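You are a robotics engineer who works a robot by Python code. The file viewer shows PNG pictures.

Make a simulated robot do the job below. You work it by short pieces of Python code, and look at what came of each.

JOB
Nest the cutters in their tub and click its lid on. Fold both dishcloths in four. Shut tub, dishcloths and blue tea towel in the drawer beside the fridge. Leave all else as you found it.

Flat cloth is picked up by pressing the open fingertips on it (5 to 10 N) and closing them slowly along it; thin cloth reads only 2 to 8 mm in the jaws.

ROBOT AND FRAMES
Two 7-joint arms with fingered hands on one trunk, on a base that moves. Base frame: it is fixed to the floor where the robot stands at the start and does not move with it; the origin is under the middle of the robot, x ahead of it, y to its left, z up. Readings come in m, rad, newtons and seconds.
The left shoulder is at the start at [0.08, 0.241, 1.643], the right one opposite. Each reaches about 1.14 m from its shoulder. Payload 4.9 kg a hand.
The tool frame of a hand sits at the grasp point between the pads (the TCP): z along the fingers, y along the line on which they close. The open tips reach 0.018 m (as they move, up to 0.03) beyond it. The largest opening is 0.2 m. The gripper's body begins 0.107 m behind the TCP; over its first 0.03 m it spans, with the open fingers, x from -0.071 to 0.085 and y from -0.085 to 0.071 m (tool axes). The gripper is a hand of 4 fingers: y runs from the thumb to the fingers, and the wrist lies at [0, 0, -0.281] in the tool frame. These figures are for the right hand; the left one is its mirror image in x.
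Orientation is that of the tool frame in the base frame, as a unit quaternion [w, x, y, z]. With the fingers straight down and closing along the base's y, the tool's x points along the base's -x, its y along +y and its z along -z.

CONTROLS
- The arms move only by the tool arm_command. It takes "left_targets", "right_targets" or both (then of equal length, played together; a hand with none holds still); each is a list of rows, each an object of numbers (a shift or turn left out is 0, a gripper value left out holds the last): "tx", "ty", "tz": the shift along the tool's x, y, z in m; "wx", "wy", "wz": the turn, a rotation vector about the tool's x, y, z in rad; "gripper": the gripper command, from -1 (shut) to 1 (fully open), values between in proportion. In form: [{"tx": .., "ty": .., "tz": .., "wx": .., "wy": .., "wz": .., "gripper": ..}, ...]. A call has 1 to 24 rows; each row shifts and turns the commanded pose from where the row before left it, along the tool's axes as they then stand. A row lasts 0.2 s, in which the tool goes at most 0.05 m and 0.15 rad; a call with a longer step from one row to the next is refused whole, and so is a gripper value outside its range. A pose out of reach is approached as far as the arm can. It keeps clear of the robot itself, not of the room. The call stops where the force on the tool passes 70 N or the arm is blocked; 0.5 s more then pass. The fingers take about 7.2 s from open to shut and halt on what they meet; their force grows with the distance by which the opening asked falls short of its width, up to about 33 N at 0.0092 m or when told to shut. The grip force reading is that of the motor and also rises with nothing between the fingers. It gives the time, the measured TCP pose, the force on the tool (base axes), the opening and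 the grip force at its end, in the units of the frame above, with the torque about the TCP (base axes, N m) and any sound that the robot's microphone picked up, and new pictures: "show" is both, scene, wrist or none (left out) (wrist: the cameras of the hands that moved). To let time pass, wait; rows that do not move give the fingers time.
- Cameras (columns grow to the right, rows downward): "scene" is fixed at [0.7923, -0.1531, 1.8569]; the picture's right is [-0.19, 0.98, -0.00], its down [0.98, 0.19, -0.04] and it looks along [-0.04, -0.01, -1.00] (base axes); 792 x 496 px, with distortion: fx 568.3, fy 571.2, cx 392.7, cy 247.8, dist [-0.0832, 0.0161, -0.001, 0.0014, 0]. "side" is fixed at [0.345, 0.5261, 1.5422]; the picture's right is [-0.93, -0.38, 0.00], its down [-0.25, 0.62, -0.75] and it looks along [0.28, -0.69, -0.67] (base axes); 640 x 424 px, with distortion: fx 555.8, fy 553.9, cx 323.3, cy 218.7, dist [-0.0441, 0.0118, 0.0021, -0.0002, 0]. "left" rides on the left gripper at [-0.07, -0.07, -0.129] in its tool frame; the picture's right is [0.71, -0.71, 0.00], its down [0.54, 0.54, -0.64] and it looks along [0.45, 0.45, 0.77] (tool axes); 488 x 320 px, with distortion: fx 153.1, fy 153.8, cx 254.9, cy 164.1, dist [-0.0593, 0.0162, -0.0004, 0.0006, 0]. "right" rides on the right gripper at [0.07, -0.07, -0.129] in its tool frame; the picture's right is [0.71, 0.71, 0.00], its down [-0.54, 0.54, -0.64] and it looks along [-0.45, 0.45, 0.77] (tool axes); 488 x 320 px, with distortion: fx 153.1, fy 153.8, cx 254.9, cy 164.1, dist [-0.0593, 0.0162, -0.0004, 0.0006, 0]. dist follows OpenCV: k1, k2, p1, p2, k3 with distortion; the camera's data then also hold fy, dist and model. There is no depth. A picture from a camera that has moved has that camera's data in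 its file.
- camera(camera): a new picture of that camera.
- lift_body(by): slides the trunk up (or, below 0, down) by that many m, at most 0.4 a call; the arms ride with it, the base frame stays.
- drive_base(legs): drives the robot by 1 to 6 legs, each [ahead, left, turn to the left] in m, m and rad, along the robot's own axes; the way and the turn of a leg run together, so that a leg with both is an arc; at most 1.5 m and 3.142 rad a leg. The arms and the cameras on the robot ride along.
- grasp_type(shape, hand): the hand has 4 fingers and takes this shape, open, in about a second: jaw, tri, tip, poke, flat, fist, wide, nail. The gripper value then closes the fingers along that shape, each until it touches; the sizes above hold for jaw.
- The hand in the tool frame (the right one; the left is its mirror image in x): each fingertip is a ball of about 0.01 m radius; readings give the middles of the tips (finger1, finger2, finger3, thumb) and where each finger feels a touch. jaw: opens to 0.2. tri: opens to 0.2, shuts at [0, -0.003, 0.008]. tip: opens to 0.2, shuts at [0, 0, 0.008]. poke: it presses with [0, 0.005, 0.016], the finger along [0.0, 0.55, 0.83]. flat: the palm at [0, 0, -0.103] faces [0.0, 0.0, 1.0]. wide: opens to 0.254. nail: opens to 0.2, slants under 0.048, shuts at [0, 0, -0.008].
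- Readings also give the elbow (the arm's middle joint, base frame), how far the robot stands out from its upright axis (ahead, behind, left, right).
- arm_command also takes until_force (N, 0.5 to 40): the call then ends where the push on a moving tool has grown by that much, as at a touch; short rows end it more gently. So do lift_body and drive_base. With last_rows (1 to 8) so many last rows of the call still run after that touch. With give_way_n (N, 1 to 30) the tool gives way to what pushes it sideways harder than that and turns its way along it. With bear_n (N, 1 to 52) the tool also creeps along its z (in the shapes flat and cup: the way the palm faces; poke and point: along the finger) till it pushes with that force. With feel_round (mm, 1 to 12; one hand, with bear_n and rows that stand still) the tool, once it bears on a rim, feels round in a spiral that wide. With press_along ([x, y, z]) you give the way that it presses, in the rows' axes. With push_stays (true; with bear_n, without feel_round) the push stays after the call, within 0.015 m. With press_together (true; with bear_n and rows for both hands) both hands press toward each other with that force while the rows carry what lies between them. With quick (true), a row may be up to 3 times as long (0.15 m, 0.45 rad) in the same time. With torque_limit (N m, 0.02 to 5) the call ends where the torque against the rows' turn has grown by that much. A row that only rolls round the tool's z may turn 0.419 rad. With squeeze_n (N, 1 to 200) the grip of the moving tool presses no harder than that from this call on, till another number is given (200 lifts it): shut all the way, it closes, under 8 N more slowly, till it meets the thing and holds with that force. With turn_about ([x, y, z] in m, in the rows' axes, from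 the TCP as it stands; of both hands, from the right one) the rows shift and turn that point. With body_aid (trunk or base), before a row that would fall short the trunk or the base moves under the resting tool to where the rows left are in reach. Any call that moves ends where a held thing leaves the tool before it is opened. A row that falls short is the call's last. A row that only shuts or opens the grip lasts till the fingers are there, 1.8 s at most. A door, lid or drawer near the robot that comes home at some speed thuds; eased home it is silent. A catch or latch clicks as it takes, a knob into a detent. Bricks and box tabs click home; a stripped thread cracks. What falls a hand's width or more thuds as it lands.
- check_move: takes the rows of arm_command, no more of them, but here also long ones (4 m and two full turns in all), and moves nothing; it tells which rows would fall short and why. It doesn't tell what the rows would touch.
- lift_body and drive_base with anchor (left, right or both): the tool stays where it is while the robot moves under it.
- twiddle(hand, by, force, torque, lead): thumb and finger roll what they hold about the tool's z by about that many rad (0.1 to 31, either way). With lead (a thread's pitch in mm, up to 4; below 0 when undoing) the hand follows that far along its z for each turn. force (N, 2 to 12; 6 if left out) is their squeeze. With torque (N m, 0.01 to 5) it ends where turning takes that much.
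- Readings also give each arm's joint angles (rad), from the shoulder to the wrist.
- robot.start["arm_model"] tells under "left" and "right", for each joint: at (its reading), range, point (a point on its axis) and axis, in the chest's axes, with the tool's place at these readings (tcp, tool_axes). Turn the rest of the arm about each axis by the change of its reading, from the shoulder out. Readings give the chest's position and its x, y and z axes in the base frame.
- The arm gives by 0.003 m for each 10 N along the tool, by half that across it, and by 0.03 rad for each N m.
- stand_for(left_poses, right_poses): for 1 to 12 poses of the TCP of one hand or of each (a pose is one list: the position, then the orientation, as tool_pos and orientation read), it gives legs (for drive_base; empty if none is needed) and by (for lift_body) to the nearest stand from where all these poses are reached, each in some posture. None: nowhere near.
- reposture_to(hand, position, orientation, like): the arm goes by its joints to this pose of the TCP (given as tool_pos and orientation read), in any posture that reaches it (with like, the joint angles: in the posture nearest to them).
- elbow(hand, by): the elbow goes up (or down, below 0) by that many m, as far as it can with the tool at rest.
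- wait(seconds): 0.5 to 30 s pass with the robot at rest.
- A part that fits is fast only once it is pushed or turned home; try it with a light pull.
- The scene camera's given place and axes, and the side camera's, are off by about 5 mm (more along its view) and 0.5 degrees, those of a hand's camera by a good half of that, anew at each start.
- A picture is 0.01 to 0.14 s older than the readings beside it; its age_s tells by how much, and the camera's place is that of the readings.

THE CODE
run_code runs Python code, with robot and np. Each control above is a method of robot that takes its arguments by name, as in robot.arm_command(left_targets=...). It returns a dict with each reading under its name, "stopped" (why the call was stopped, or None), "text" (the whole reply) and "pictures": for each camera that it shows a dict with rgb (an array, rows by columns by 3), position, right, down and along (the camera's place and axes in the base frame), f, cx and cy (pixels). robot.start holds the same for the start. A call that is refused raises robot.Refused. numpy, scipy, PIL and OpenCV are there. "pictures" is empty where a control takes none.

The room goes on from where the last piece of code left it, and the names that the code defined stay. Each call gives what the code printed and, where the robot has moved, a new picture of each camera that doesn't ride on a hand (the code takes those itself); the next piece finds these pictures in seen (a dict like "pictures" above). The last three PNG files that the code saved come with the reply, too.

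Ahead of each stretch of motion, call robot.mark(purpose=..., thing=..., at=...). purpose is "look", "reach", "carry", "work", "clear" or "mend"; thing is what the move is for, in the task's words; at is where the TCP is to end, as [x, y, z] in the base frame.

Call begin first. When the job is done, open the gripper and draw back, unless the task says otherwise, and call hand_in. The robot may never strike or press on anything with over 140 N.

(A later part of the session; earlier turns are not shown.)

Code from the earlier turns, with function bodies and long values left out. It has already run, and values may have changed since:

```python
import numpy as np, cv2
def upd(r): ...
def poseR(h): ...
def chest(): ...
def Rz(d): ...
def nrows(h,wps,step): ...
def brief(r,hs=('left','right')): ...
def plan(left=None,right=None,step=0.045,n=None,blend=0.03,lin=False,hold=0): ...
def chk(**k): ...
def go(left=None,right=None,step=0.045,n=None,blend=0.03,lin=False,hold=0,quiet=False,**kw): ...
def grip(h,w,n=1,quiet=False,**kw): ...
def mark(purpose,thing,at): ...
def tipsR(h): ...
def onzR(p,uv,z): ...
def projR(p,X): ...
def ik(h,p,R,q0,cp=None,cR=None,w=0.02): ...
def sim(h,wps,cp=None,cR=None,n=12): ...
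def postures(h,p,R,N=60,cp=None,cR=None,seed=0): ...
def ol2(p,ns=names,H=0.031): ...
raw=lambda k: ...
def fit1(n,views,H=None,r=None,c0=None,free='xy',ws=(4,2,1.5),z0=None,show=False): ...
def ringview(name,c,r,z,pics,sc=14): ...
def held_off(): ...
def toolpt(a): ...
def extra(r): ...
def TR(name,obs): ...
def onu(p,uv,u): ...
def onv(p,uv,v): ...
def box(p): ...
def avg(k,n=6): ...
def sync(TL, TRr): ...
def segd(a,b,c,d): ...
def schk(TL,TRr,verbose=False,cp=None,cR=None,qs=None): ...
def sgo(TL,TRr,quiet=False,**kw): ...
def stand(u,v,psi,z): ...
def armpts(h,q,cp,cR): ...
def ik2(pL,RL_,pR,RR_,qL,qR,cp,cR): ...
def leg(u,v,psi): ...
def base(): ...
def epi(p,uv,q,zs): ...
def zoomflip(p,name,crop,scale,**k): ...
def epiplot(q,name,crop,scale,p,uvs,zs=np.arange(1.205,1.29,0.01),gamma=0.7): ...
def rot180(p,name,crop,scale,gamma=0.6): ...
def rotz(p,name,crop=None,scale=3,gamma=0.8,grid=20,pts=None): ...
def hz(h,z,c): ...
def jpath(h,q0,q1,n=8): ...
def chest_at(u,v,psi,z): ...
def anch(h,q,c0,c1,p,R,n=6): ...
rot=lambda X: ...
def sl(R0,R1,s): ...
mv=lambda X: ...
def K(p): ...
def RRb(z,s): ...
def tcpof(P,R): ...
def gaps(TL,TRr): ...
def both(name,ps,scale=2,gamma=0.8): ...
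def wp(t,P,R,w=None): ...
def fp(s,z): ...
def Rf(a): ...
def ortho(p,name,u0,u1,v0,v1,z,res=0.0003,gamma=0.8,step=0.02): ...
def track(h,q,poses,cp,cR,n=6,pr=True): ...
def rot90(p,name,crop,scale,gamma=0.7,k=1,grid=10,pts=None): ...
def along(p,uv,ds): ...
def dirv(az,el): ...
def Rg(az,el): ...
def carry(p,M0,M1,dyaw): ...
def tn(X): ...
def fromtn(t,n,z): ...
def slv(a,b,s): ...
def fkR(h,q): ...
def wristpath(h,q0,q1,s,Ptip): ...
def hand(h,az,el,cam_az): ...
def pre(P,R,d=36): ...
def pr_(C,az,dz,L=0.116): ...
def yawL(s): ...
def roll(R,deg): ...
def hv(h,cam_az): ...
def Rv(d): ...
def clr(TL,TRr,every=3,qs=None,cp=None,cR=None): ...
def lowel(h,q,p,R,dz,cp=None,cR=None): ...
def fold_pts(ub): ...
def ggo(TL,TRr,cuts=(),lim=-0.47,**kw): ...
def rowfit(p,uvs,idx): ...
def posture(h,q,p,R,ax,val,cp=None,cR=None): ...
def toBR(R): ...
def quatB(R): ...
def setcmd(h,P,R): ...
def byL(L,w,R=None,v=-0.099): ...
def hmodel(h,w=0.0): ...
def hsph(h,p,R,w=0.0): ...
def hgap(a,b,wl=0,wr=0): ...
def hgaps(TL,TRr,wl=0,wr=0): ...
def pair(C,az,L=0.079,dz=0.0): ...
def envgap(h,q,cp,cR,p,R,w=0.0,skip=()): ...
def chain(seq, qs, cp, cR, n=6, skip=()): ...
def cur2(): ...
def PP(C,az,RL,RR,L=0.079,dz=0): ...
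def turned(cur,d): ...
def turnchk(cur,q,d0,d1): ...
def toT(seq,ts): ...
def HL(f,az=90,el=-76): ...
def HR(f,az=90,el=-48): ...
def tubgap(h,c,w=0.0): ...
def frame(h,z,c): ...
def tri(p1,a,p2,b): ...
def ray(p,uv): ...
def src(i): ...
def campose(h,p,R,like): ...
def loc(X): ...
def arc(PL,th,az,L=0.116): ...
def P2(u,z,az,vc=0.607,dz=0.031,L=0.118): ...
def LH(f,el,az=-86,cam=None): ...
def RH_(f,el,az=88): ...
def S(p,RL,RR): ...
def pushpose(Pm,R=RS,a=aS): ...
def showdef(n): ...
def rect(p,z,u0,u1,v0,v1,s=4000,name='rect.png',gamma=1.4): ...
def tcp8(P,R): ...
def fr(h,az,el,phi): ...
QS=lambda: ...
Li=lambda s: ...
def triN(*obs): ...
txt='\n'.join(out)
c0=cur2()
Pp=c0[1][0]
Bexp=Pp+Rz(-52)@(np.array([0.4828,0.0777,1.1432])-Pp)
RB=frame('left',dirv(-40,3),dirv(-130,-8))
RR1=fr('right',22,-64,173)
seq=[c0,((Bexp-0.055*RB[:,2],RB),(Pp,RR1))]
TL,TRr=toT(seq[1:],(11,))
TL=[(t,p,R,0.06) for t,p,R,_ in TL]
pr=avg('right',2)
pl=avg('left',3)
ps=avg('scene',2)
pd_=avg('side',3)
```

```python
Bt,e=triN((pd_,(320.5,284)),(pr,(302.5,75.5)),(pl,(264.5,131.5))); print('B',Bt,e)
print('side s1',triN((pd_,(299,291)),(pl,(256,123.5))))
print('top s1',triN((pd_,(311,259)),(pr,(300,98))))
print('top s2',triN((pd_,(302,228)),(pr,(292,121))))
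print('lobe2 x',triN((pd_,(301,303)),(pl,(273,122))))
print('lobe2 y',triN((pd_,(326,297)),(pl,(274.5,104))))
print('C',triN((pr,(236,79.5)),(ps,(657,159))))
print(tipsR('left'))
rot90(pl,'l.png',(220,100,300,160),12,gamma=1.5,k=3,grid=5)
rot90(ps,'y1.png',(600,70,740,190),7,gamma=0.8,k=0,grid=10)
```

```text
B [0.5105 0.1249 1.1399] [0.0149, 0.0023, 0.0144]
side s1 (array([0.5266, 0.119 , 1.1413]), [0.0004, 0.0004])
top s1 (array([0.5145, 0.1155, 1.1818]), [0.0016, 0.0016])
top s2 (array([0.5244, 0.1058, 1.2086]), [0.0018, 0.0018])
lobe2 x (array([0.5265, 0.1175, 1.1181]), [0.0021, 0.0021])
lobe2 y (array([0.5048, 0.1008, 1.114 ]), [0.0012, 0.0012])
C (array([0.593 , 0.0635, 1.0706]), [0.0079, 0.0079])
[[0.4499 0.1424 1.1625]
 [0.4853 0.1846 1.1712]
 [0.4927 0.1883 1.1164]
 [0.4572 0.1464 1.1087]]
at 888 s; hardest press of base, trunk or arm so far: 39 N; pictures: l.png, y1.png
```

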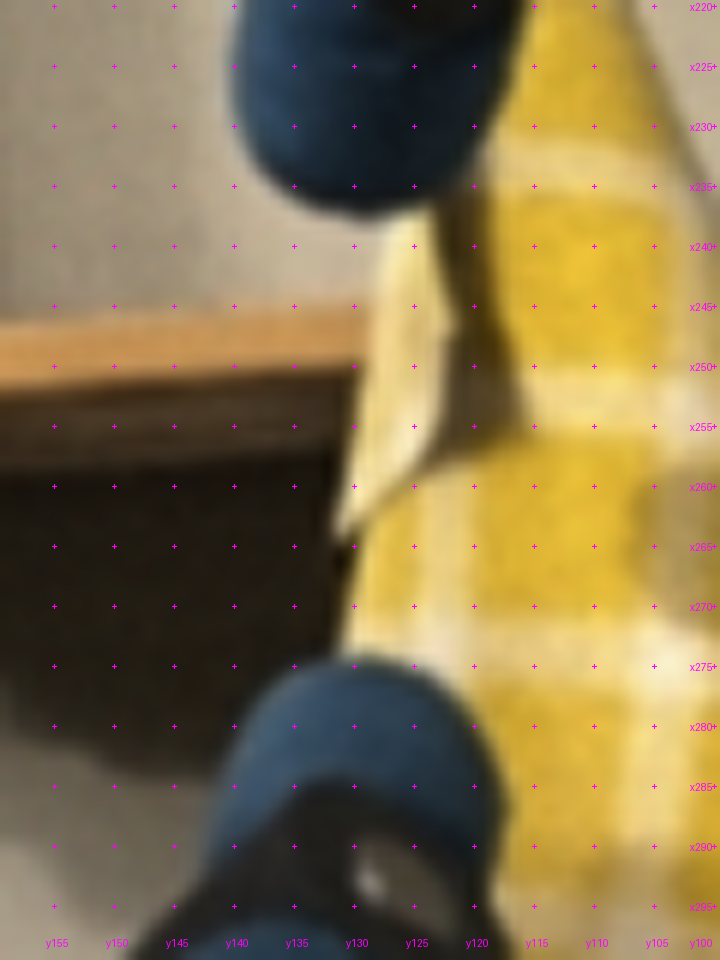

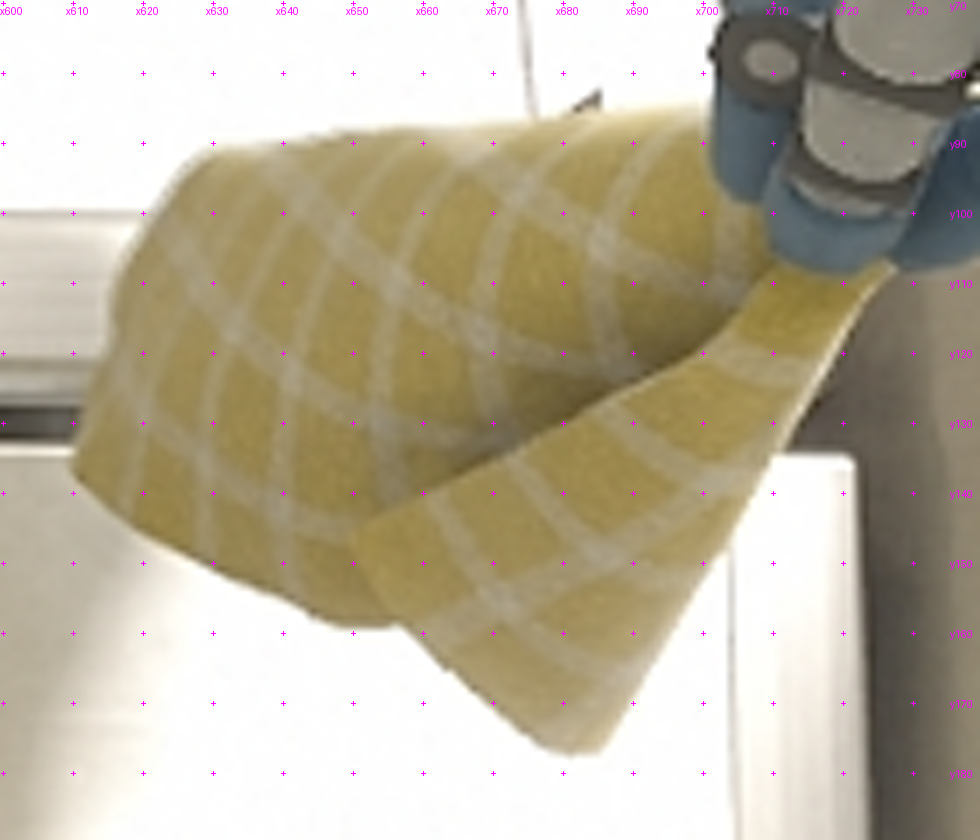

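```python
Bt,e=triN((pd_,(320.5,284)),(pr,(302.5,75.5)),(pl,(247,121.5)),(ps,(685,83))); print('B',Bt,e)
print('lobe',triN((pd_,(267,298)),(pl,(264.5,131.5))))
print('x11',triN((pd_,(287,264)),(pl,(240,126))))
for nm,a,b in [('body a',(326,297),(274.5,104)),('body b',(321,263),(254,104)),('body c',(301,303),(273,122))]: print(nm,triN((pd_,a),(pl,b)))
print('body via right',[triN((pr,a),(pl,b)) for a,b in [((288,102),(254,103)),((285,87),(274,104)),((290,80),(253,120))]])
```

```text
B [0.5071 0.1085 1.1448] [0.0016, 0.0141, 0.013, 0.0274]
lobe (array([0.5565, 0.1256, 1.1315]), [0.0004, 0.0004])
x11 (array([0.539 , 0.1152, 1.1692]), [0.0015, 0.0015])
body a (array([0.5048, 0.1008, 1.114 ]), [0.0012, 0.0012])
body b (array([0.5144, 0.09  , 1.1444]), [0.0054, 0.0054])
body c (array([0.5265, 0.1175, 1.1181]), [0.0021, 0.0021])
body via right [(array([0.531 , 0.1015, 1.1536]), [0.018, 0.018]), (array([0.5333, 0.1049, 1.1229]), [0.0163, 0.0163]), (array([0.5196, 0.1141, 1.1441]), [0.0012, 0.0012])]
at 888 s; hardest press of base, trunk or arm so far: 39 N; pictures: none, as the robot has not moved
```

```python
pr=avg('right',3); pl=avg('left',3); ps=avg('scene',2); pd_=avg('side',3)
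rot90(pd_,'d.png',(250,200,370,330),8,gamma=1.5,k=0,grid=10)
rot90(pr,'r.png',(225,40,325,160),8,gamma=0.9,k=0,grid=10)
rot90(pl,'l.png',(215,85,300,160),12,gamma=1.5,k=3,grid=5)
```

```text
at 896 s; hardest press of base, trunk or arm so far: 39 N; pictures: d.png, r.png, l.png
```

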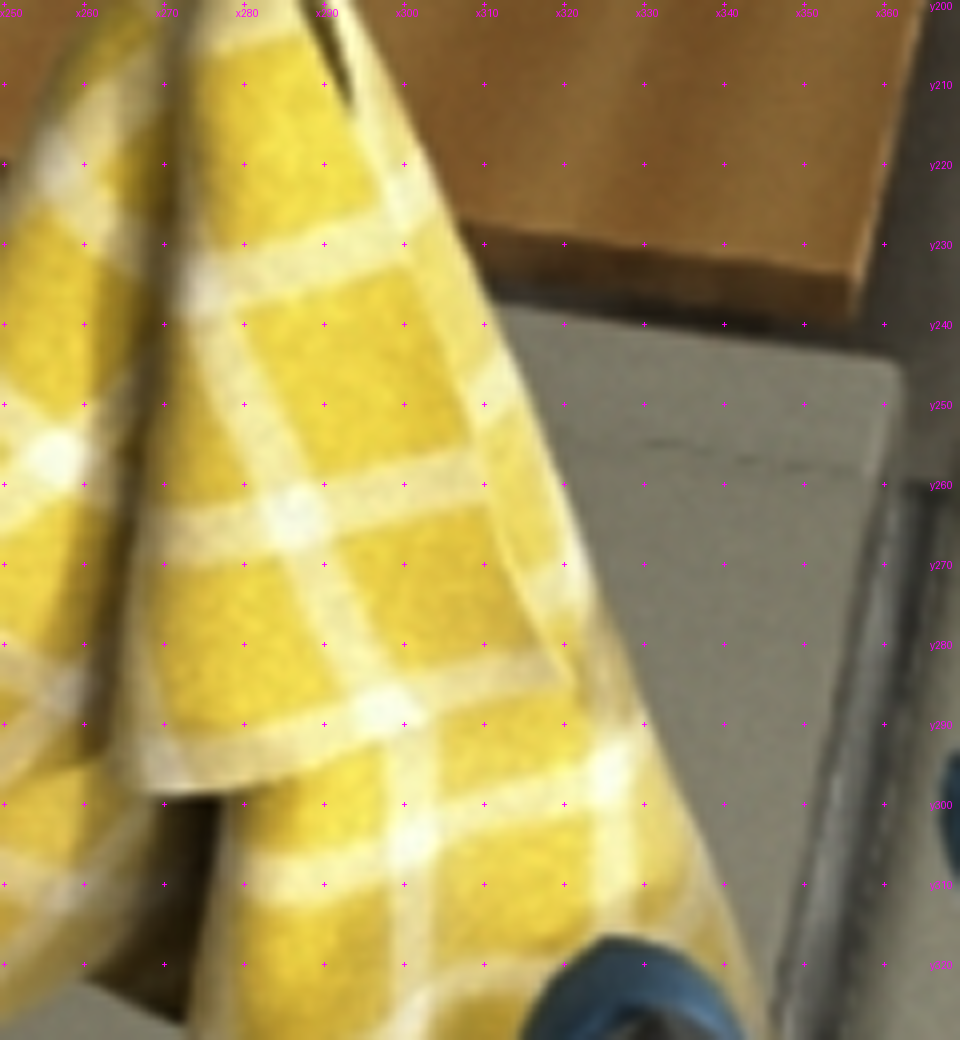

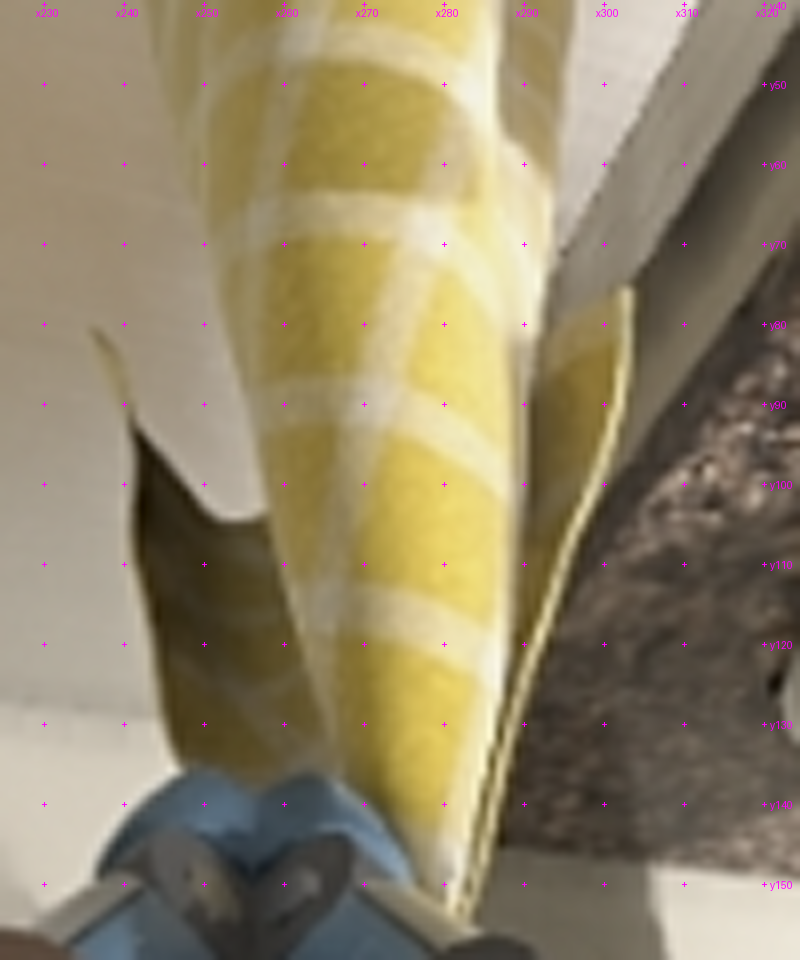

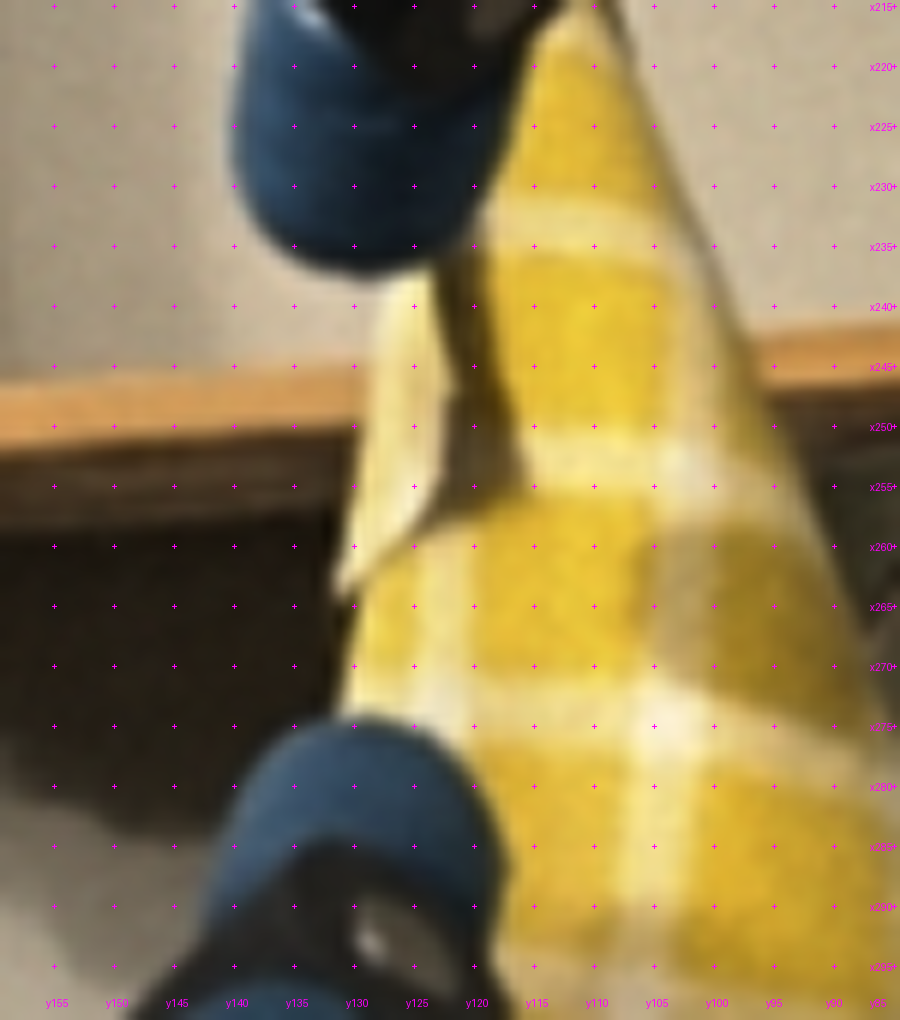

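```python
Bt,e=triN((pd_,(321,285.5)),(pr,(303,75.5)),(pl,(247,121.5))); print('B',Bt,e)
print('top s1',triN((pd_,(310,259)),(pr,(300,97))))
print('side s1',triN((pd_,(299,292)),(pl,(257,123.5))))
print('side s2',triN((pd_,(269,298)),(pl,(264.5,131.5))))
print('body',triN((pd_,(326,297)),(pl,(274.5,104))),triN((pd_,(301,305)),(pl,(274,123))),triN((pd_,(319,273)),(pl,(253.5,103))))
print('body r',triN((pr,(290,80)),(pl,(253,118))))
```

```text
B [0.5053 0.1201 1.1523] [0.0017, 0.0012, 0.0012]
top s1 (array([0.5148, 0.1154, 1.181 ]), [0.0024, 0.0024])
side s1 (array([0.5266, 0.1192, 1.1399]), [0.0003, 0.0003])
side s2 (array([0.5546, 0.1258, 1.1316]), [0.0, 0.0])
body (array([0.5048, 0.1009, 1.114 ]), [0.0013, 0.0013]) (array([0.5262, 0.1191, 1.1169]), [0.0022, 0.0022]) (array([0.5129, 0.0938, 1.1415]), [0.0001, 0.0001])
body r (array([0.5188, 0.1127, 1.1444]), [0.0, 0.0])
at 896 s; hardest press of base, trunk or arm so far: 39 N; pictures: none, as the robot has not moved
```

```python
RB=frame('left',dirv(-22,12),dirv(-112,-8))
PBp=np.array([0.518,0.1195,1.158])
TL=[(5,tcp8(PBp-0.036*RB[:,2]+[0,-0.002,0],RB),RB,0.04),(10,tcp8(PBp,RB),RB,0.038)]
schk(TL,None,verbose=5); print(hgaps(TL,None,0.05,0))
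mark('reach','yellow dishcloth',TL[-1][1])
r=ggo(TL,None)
pr=avg('right',2); pl=avg('left',3); pd_=avg('side',3)
T4=tipsR('left'); c=T4.mean(0); print(T4,c)
rot90(pd_,'d.png',(250,220,390,360),7,gamma=1.5,k=0,grid=10,pts=[projR(pd_,c)])
rot90(pr,'r.png',(245,20,345,140),8,gamma=0.9,k=0,grid=10,pts=[projR(pr,c)])
rot90(pl,'l.png',(205,105,305,195),10,gamma=1.2,k=3,grid=5,pts=[projR(pl,c)])
```

```text
left 10 max step 0.011 0.106
['every row is in reach']
5  [0.48 0.13 1.15] [ 0.9 -0.2 -1.4  1.5  1.9 -0.7 -1.5] 0.00 el [-0.18  0.18  1.19] |
10  [0.51 0.12 1.16] [ 1.2 -0.3 -1.6  1.4  1.9 -0.7 -1.5] 0.00 el [-0.14  0.16  1.2 ] |
[0.095, 0.089, 0.081, 0.073, 0.067, 0.062, 0.055, 0.05, 0.046, 0.045]
t=902.0 stopped: None {}
  left pos [0.5099 0.1228 1.1555] F [1.7 1.4 0.6] w 0.039 gf 0.0 elb [-0.153  0.228  1.188] {}
[[0.5052 0.0996 1.1745]
 [0.5192 0.1373 1.1794]
 [0.5282 0.1388 1.1408]
 [0.5152 0.1012 1.1355]] [0.5169 0.1192 1.1576]
at 908 s; hardest press of base, trunk or arm so far: 39 N; pictures: scene, side, d.png, r.png, l.png
```

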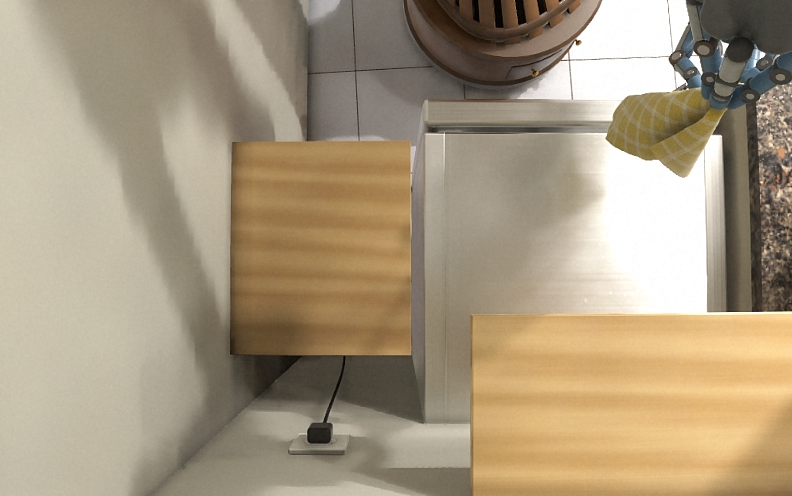

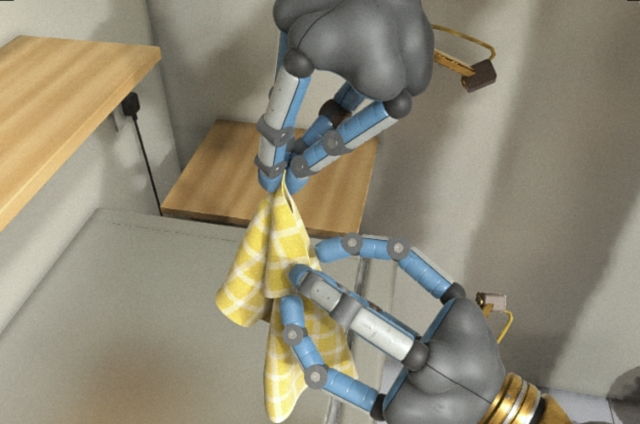

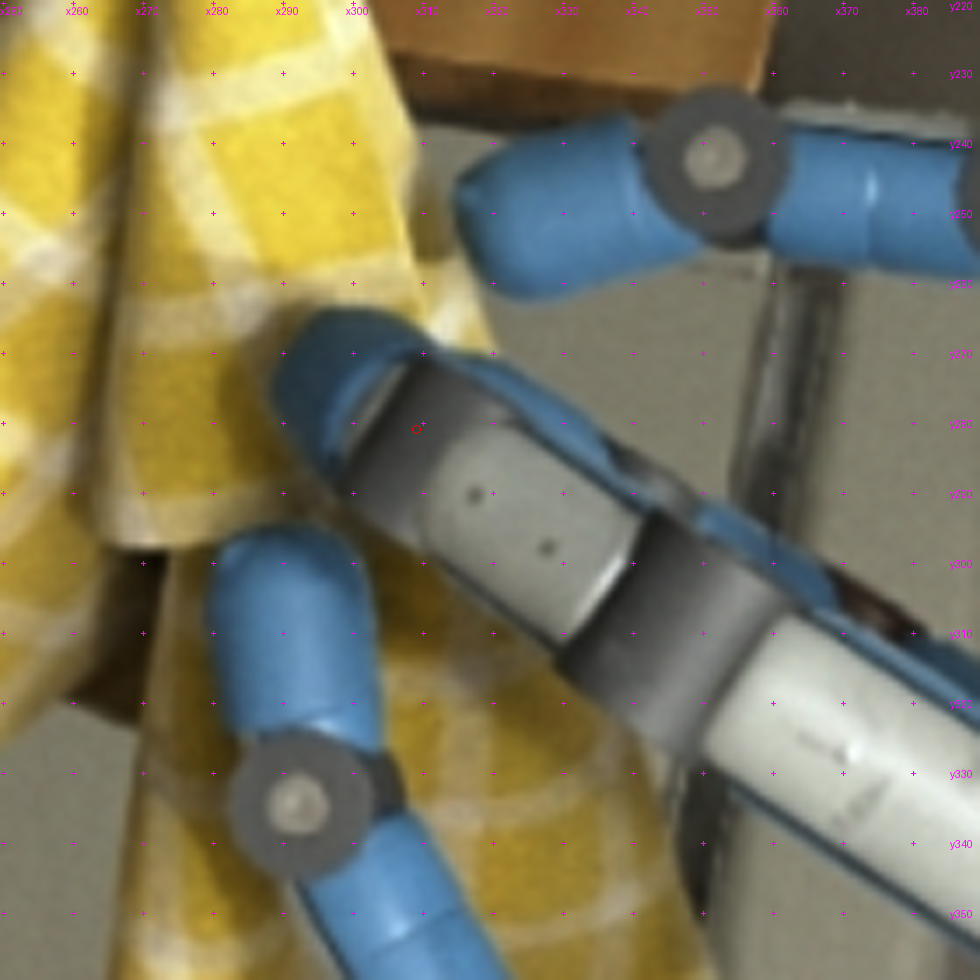

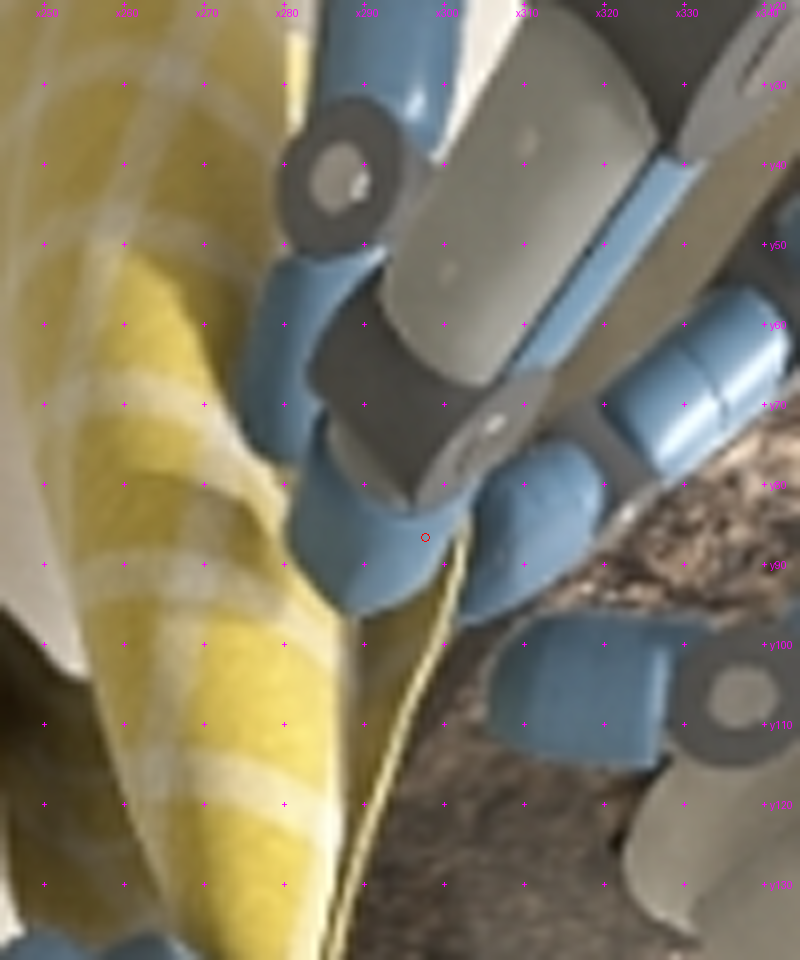

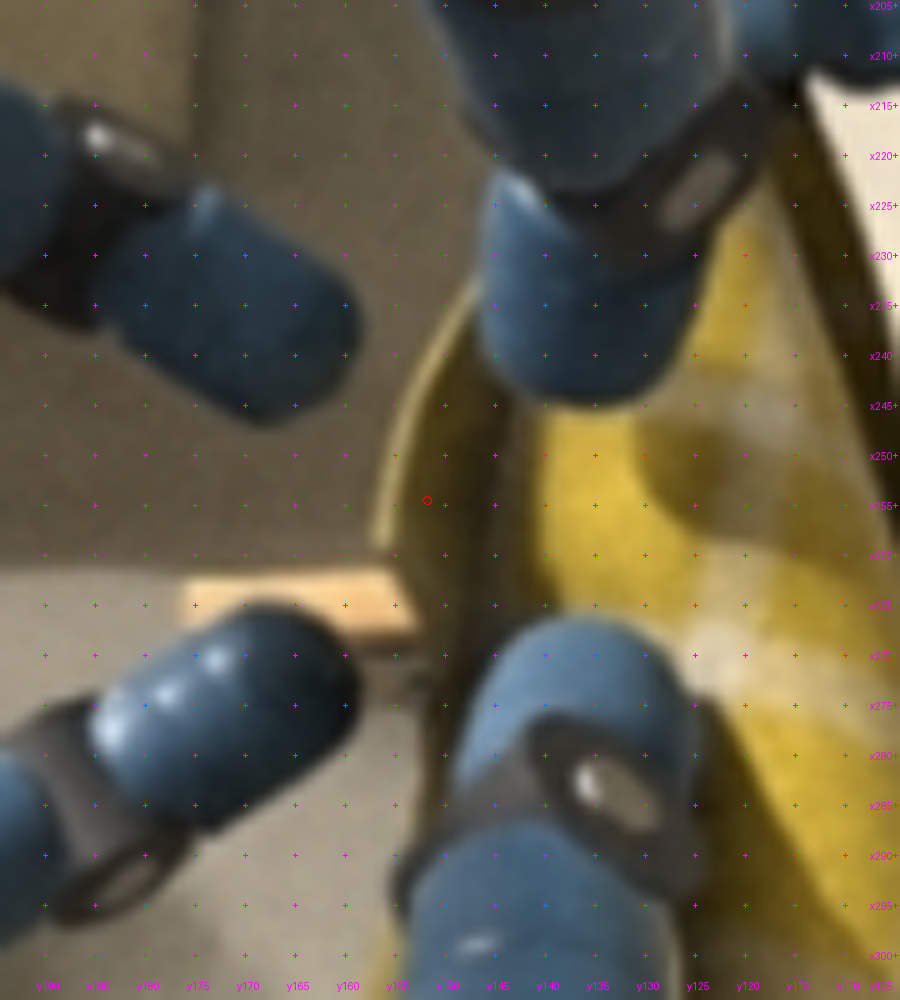

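```python
p,R=poseR('left')
r=ggo([(2,p+0.0035*R[:,2],R,0.038)],None)
r=upd(robot.arm_command(left_targets=[dict(gripper=-1)],squeeze_n=22)); brief(r)
pr=avg('right',2); pl=avg('left',2); pd_=avg('side',2)
T4=tipsR('left'); c=T4.mean(0); print(c)
rot90(pd_,'d.png',(250,220,390,360),7,gamma=1.5,k=0,grid=10,pts=[projR(pd_,c)])
rot90(pr,'r.png',(245,20,345,140),8,gamma=0.9,k=0,grid=10,pts=[projR(pr,c)])
```

```text
t=910.6 stopped: None {}
  left pos [0.513  0.1211 1.1565] F [-0.1  0.4  1.5] w 0.039 gf 0.1 elb [-0.15   0.224  1.189] {}
t=913.5 stopped: None {}
  left pos [0.513  0.1212 1.1567] F [0.4 0.2 2.1] w 0.0 gf 22.4 elb [-0.15   0.224  1.189] {}
  right pos [0.546  0.0679 1.2436] F [-0.7 -0.1 -1.9] w 0.0 gf 21.6 elb [0.108 0.273 1.424] {}
[0.5244 0.1172 1.1585]
at 918 s; hardest press of base, trunk or arm so far: 39 N; pictures: scene, side, d.png, r.png
```

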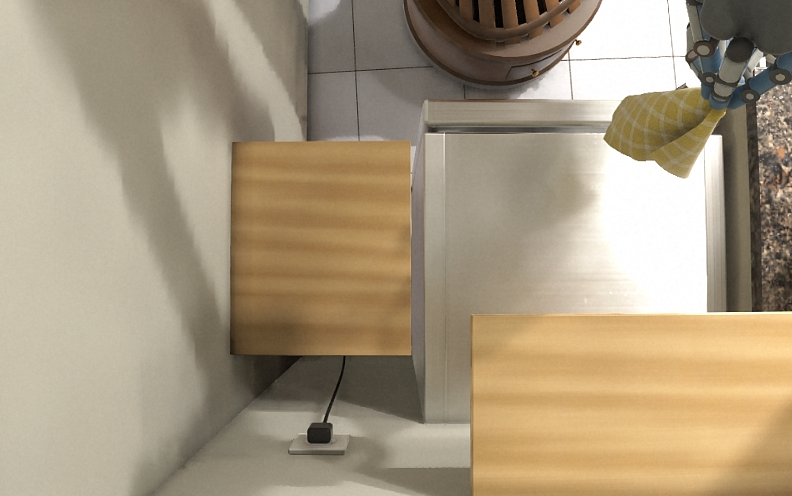

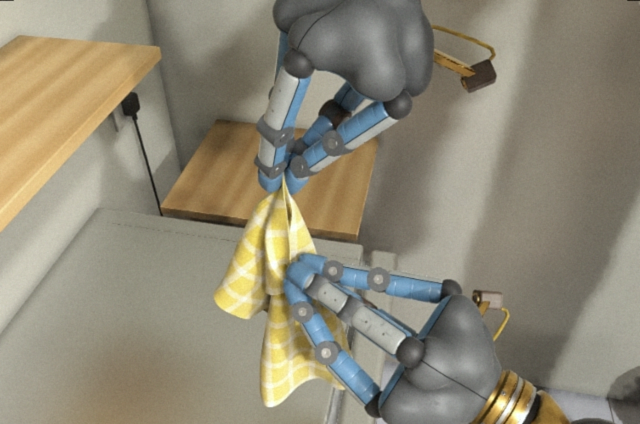

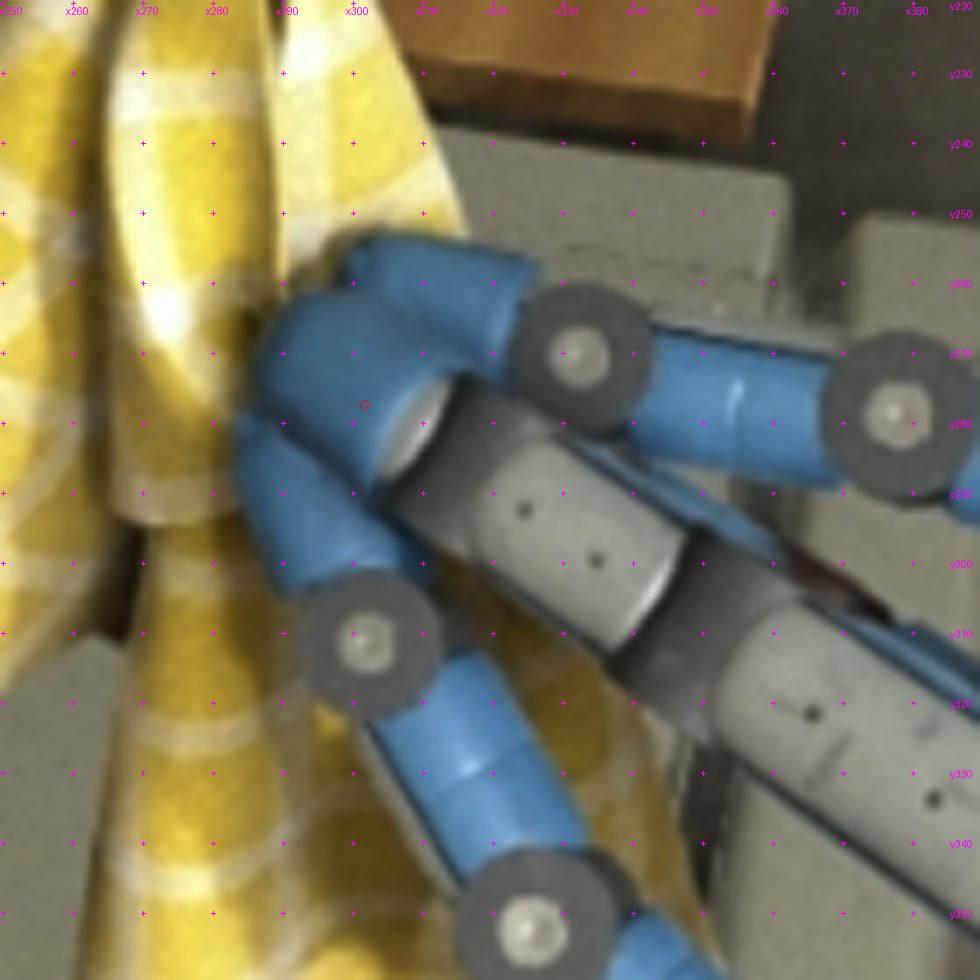

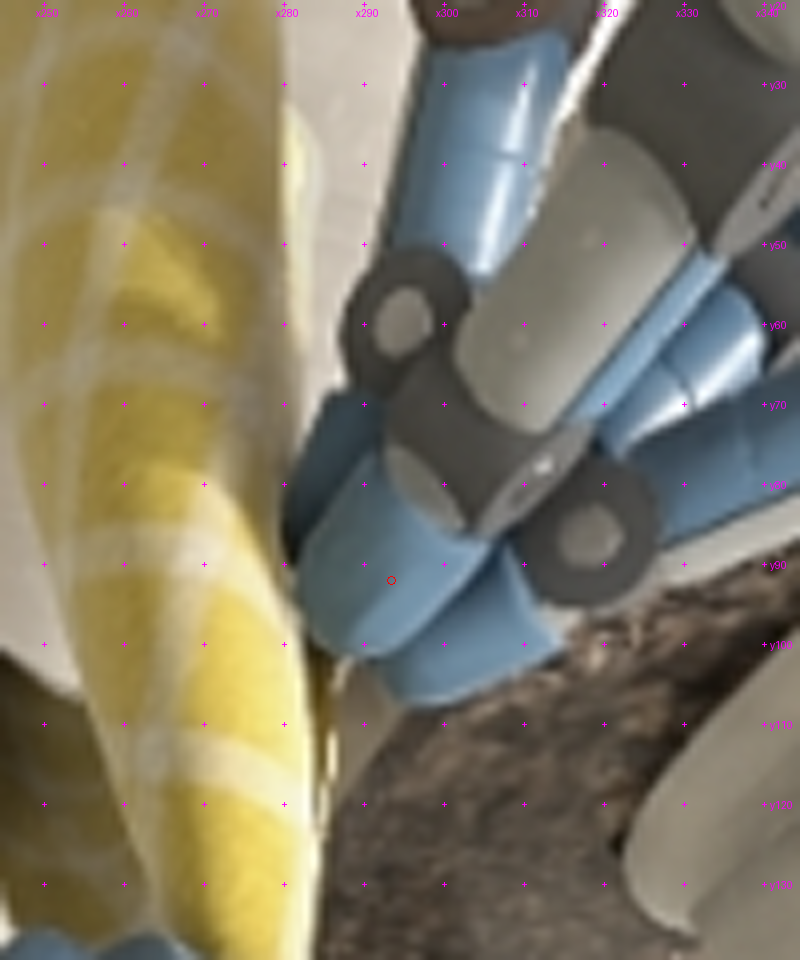

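```python
c0=cur2()
RB2=frame('left',dirv(-30,2),dirv(-120,-5))
TL=[wp(5,(0.497,0.137,1.172),RB2)]
print(gaps(TL,[wp(5,*c0[1])]))
mark('work','yellow dishcloth',TL[-1][1])
r=ggo(TL,None)
pr=avg('right',2); pl=avg('left',2); pd_=avg('side',2)
T4=tipsR('left'); c=T4.mean(0); print(c)
rot90(pd_,'d.png',(240,180,400,340),6,gamma=1.5,k=0,grid=10,pts=[projR(pd_,c)])
rot90(pr,'r.png',(245,40,365,160),8,gamma=0.9,k=0,grid=10,pts=[projR(pr,c)])
rot90(pl,'l.png',(190,90,320,200),8,gamma=1.2,k=3,grid=10,pts=[projR(pl,c)])
```

```text
[0.094, 0.096, 0.1, 0.104, 0.106]
t=920.0 stopped: None {}
  left pos [0.4868 0.143  1.1715] F [2.5 0.  2.4] w 0.0 gf 22.2 elb [-0.175  0.274  1.184] {}
[0.4979 0.1376 1.171 ]
at 924 s; hardest press of base, trunk or arm so far: 39 N; pictures: scene, side, d.png, r.png, l.png
```

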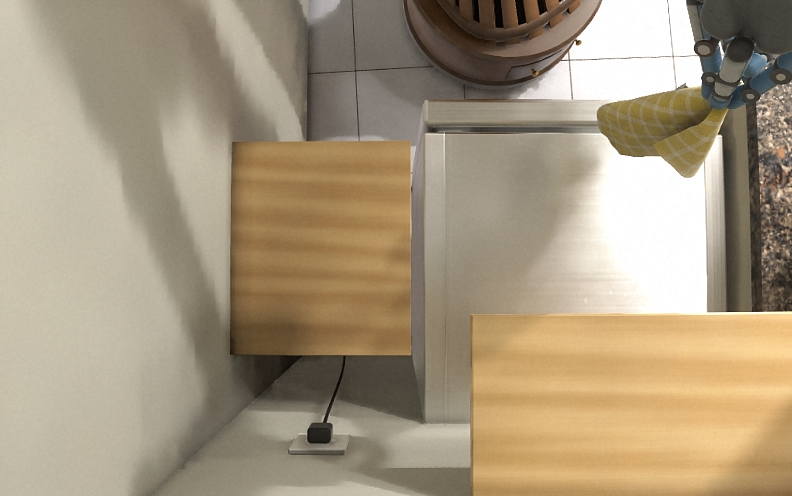

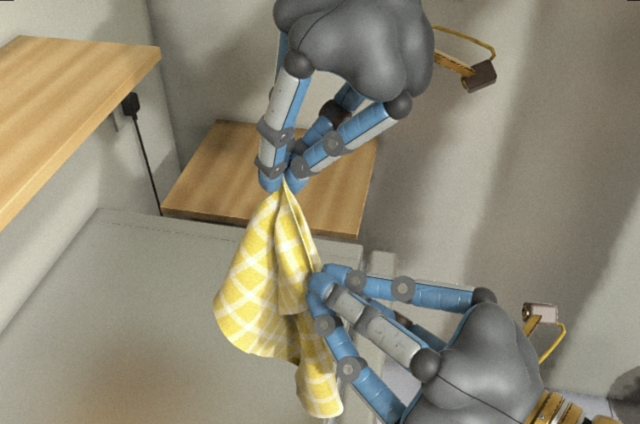

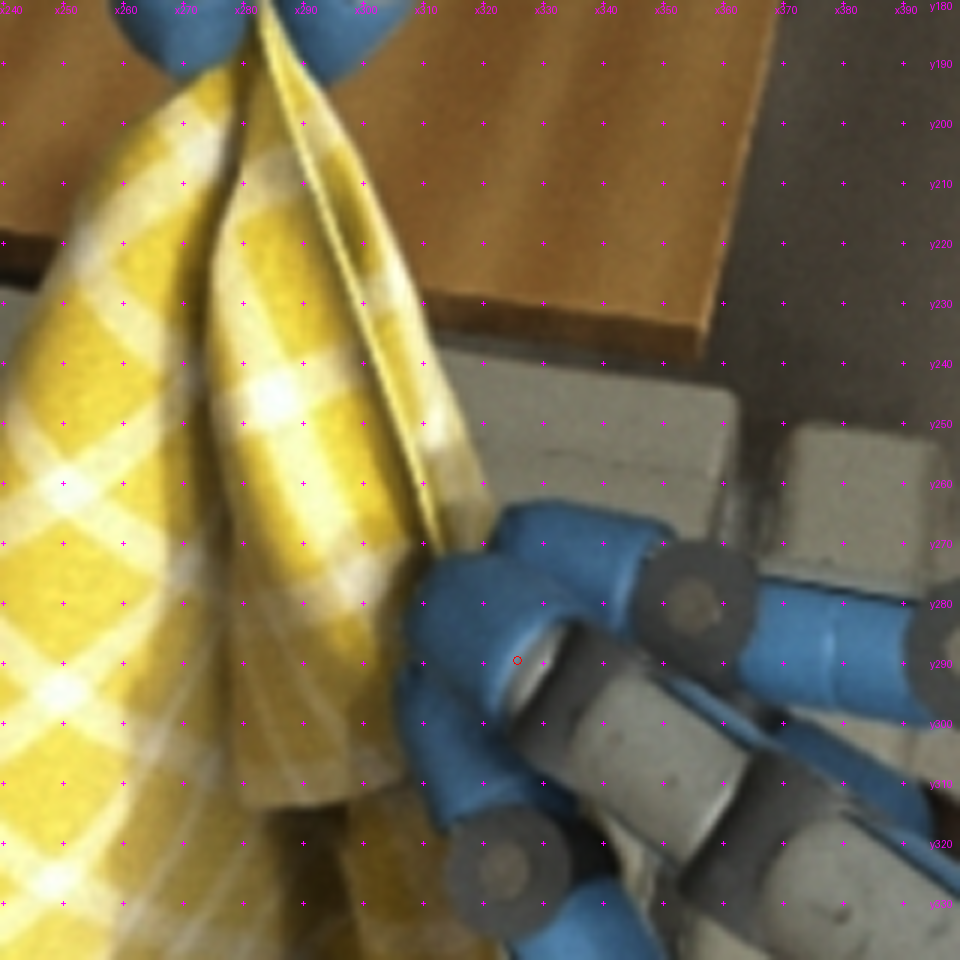

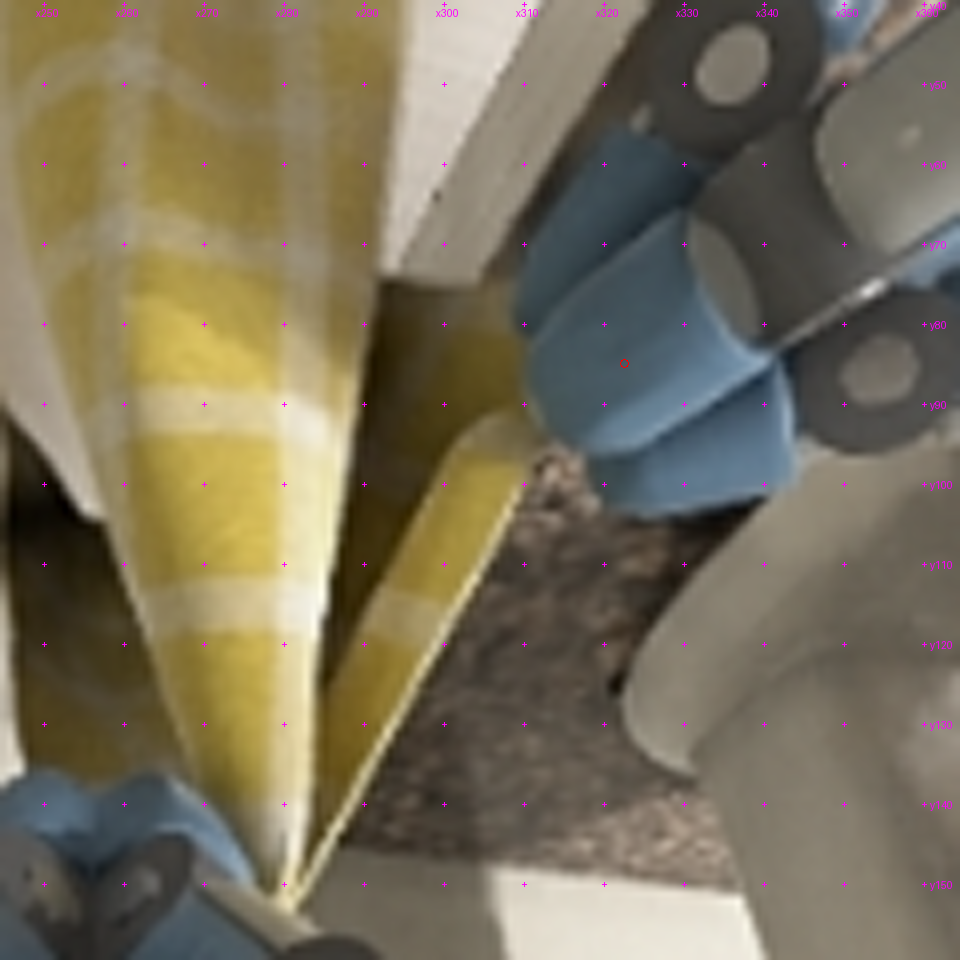

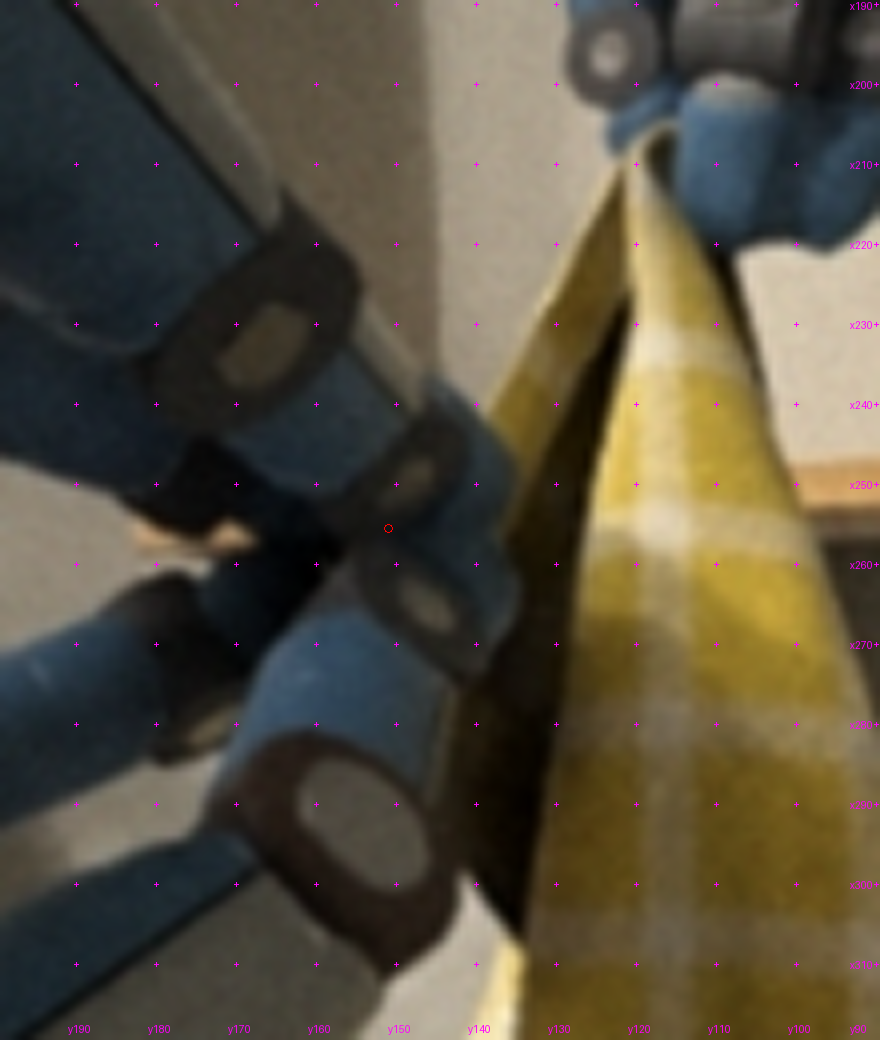

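```python
c0=cur2()
seq=[c0,((np.array((0.497,0.135,1.225)),frame('left',dirv(-38,-18),dirv(-128,0))),(np.array((0.552,0.06,1.215)),fr('right',28,-48,160))),
 ((np.array((0.52,0.115,1.285)),frame('left',dirv(-46,-40),dirv(-136,0))),(np.array((0.545,0.05,1.215)),fr('right',36,-30,135))),
 ((np.array((0.535,0.10,1.30)),frame('left',dirv(-55,-58),dirv(-145,0))),(np.array((0.50,0.0,1.15)),fr('right',42,-18,110))),
 ((np.array((0.54,0.09,1.30)),frame('left',dirv(-58,-66),dirv(-150,0))),(np.array((0.48,-0.02,1.04)),fr('right',45,-8,90)))]
q=chain(seq,QS(),*chest())
TL,TRr=toT(seq[1:],(6,13,20,27)); print(gaps(TL,TRr)); schk(TL,TRr,verbose=3)
```

```text
[0.52 0.1  1.2 ] hg 0.063 | l [ 1.5 -0.  -2.1  1.6  1.6 -0.5 -0.8] e0.00 el[-0.17  0.27  1.18] (0.193, 'mixer') | r [-0.9  1.1  1.7  2.3 -0.7 -1.6 -1.8] e0.00 el[0.11 0.27 1.42] (0.229, 'shelf')
[0.52 0.1  1.22] hg 0.025 | l [ 1.7 -0.2 -2.1  1.8  0.8 -1.2 -0.2] e0.00 el[-0.11  0.2   1.2 ] (0.176, 'mixer') | r [-1.   1.1  2.   2.4 -0.2 -1.5 -1.8] e0.00 el[0.09 0.27 1.41] (0.229, 'shelf')
[0.53 0.08 1.25] hg 0.027 | l [ 1.9 -0.6 -2.2  1.8  0.3 -1.7 -0.2] e0.00 el[0.03 0.12 1.28] (0.101, 'cam') | r [-0.8  1.2  2.3  2.4  0.2 -1.7 -1.8] e0.00 el[0.15 0.27 1.43] (0.232, 'shelf')
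[0.52 0.05 1.23] hg 0.056 | l [ 1.9 -0.9 -2.2  1.6 -0.2 -1.9 -0.4] e0.00 el[0.1  0.07 1.38] (0.101, 'cam') | r [-0.6  1.   2.5  2.2  0.6 -2.  -1.5] e0.00 el[0.2  0.2  1.35] (0.222, 'cam')
[0.51 0.03 1.17] hg 0.159 | l [ 1.9 -1.  -2.2  1.4 -0.4 -1.9 -0.5] e0.00 el[0.11 0.06 1.41] (0.144, 'cam') | r [-0.6  0.7  2.6  1.8  0.8 -2.  -1.3] e0.10 el[0.18 0.12 1.27] (0.148, 'fridge')
[0.104, 0.1, 0.095, 0.092, 0.092, 0.094, 0.094, 0.094, 0.094, 0.095, 0.096, 0.097, 0.099, 0.103, 0.111, 0.124, 0.139, 0.155, 0.17, 0.184, 0.198, 0.216, 0.236, 0.256, 0.272, 0.284, 0.289]
left 27 max step 0.012 0.085
right 27 max step 0.022 0.073
min hand gap 0.144
['every row is in reach']
3  [0.49 0.14 1.19] [ 1.5 -0.1 -2.   1.7  1.1 -0.7 -0.4] 0.00 el [-0.16  0.25  1.19] | [0.55 0.06 1.23] [-1.   1.1  1.8  2.4 -0.5 -1.5 -1.8] 0.00 el [0.1  0.27 1.42] | 0.21
6  [0.49 0.14 1.23] [ 1.7 -0.2 -2.1  1.8  0.8 -1.2 -0.2] 0.00 el [-0.11  0.2   1.2 ] | [0.55 0.06 1.22] [-1.   1.1  2.   2.4 -0.2 -1.5 -1.8] 0.00 el [0.09 0.27 1.41] | 0.14
9  [0.5  0.13 1.26] [ 1.8 -0.4 -2.2  1.9  0.6 -1.5 -0.1] 0.00 el [-0.05  0.16  1.23] | [0.54 0.05 1.22] [-0.9  1.1  2.1  2.4 -0.  -1.6 -1.8] 0.00 el [0.11 0.27 1.41] | 0.09
12  [0.51 0.12 1.29] [ 1.9 -0.6 -2.2  1.8  0.3 -1.7 -0.2] 0.00 el [0.01 0.14 1.27] | [0.54 0.05 1.22] [-0.8  1.1  2.2  2.4  0.2 -1.7 -1.8] 0.00 el [0.14 0.27 1.42] | 0.05
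15  [0.52 0.12 1.3 ] [ 1.9 -0.7 -2.2  1.7  0.1 -1.8 -0.3] 0.00 el [0.06 0.1  1.31] | [0.53 0.03 1.21] [-0.7  1.1  2.3  2.4  0.3 -1.8 -1.7] 0.00 el [0.17 0.26 1.42] | 0.01
18  [0.53 0.11 1.31] [ 1.9 -0.9 -2.2  1.6 -0.1 -1.9 -0.4] 0.00 el [0.09 0.08 1.36] | [0.5  0.01 1.18] [-0.6  1.1  2.4  2.3  0.5 -2.  -1.7] 0.00 el [0.21 0.23 1.39] | 0.06
21  [0.53 0.1  1.31] [ 1.9 -0.9 -2.2  1.5 -0.3 -1.9 -0.4] 0.00 el [0.1  0.07 1.39] | [ 0.49 -0.01  1.14] [-0.6  0.9  2.5  2.2  0.7 -2.  -1.4] 0.00 el [0.19 0.19 1.33] | 0.11
24  [0.54 0.1  1.31] [ 1.9 -1.  -2.2  1.5 -0.4 -1.9 -0.5] 0.00 el [0.11 0.06 1.41] | [ 0.48 -0.02  1.08] [-0.6  0.8  2.6  1.9  0.8 -2.  -1.3] 0.05 el [0.18 0.15 1.29] | 0.15
27  [0.54 0.09 1.31] [ 1.9 -1.  -2.2  1.4 -0.4 -1.9 -0.5] 0.00 el [0.11 0.06 1.41] | [ 0.47 -0.03  1.04] [-0.6  0.7  2.6  1.8  0.8 -2.  -1.3] 0.10 el [0.18 0.12 1.27] | 0.17
at 927 s; hardest press of base, trunk or arm so far: 39 N; pictures: scene, side
```

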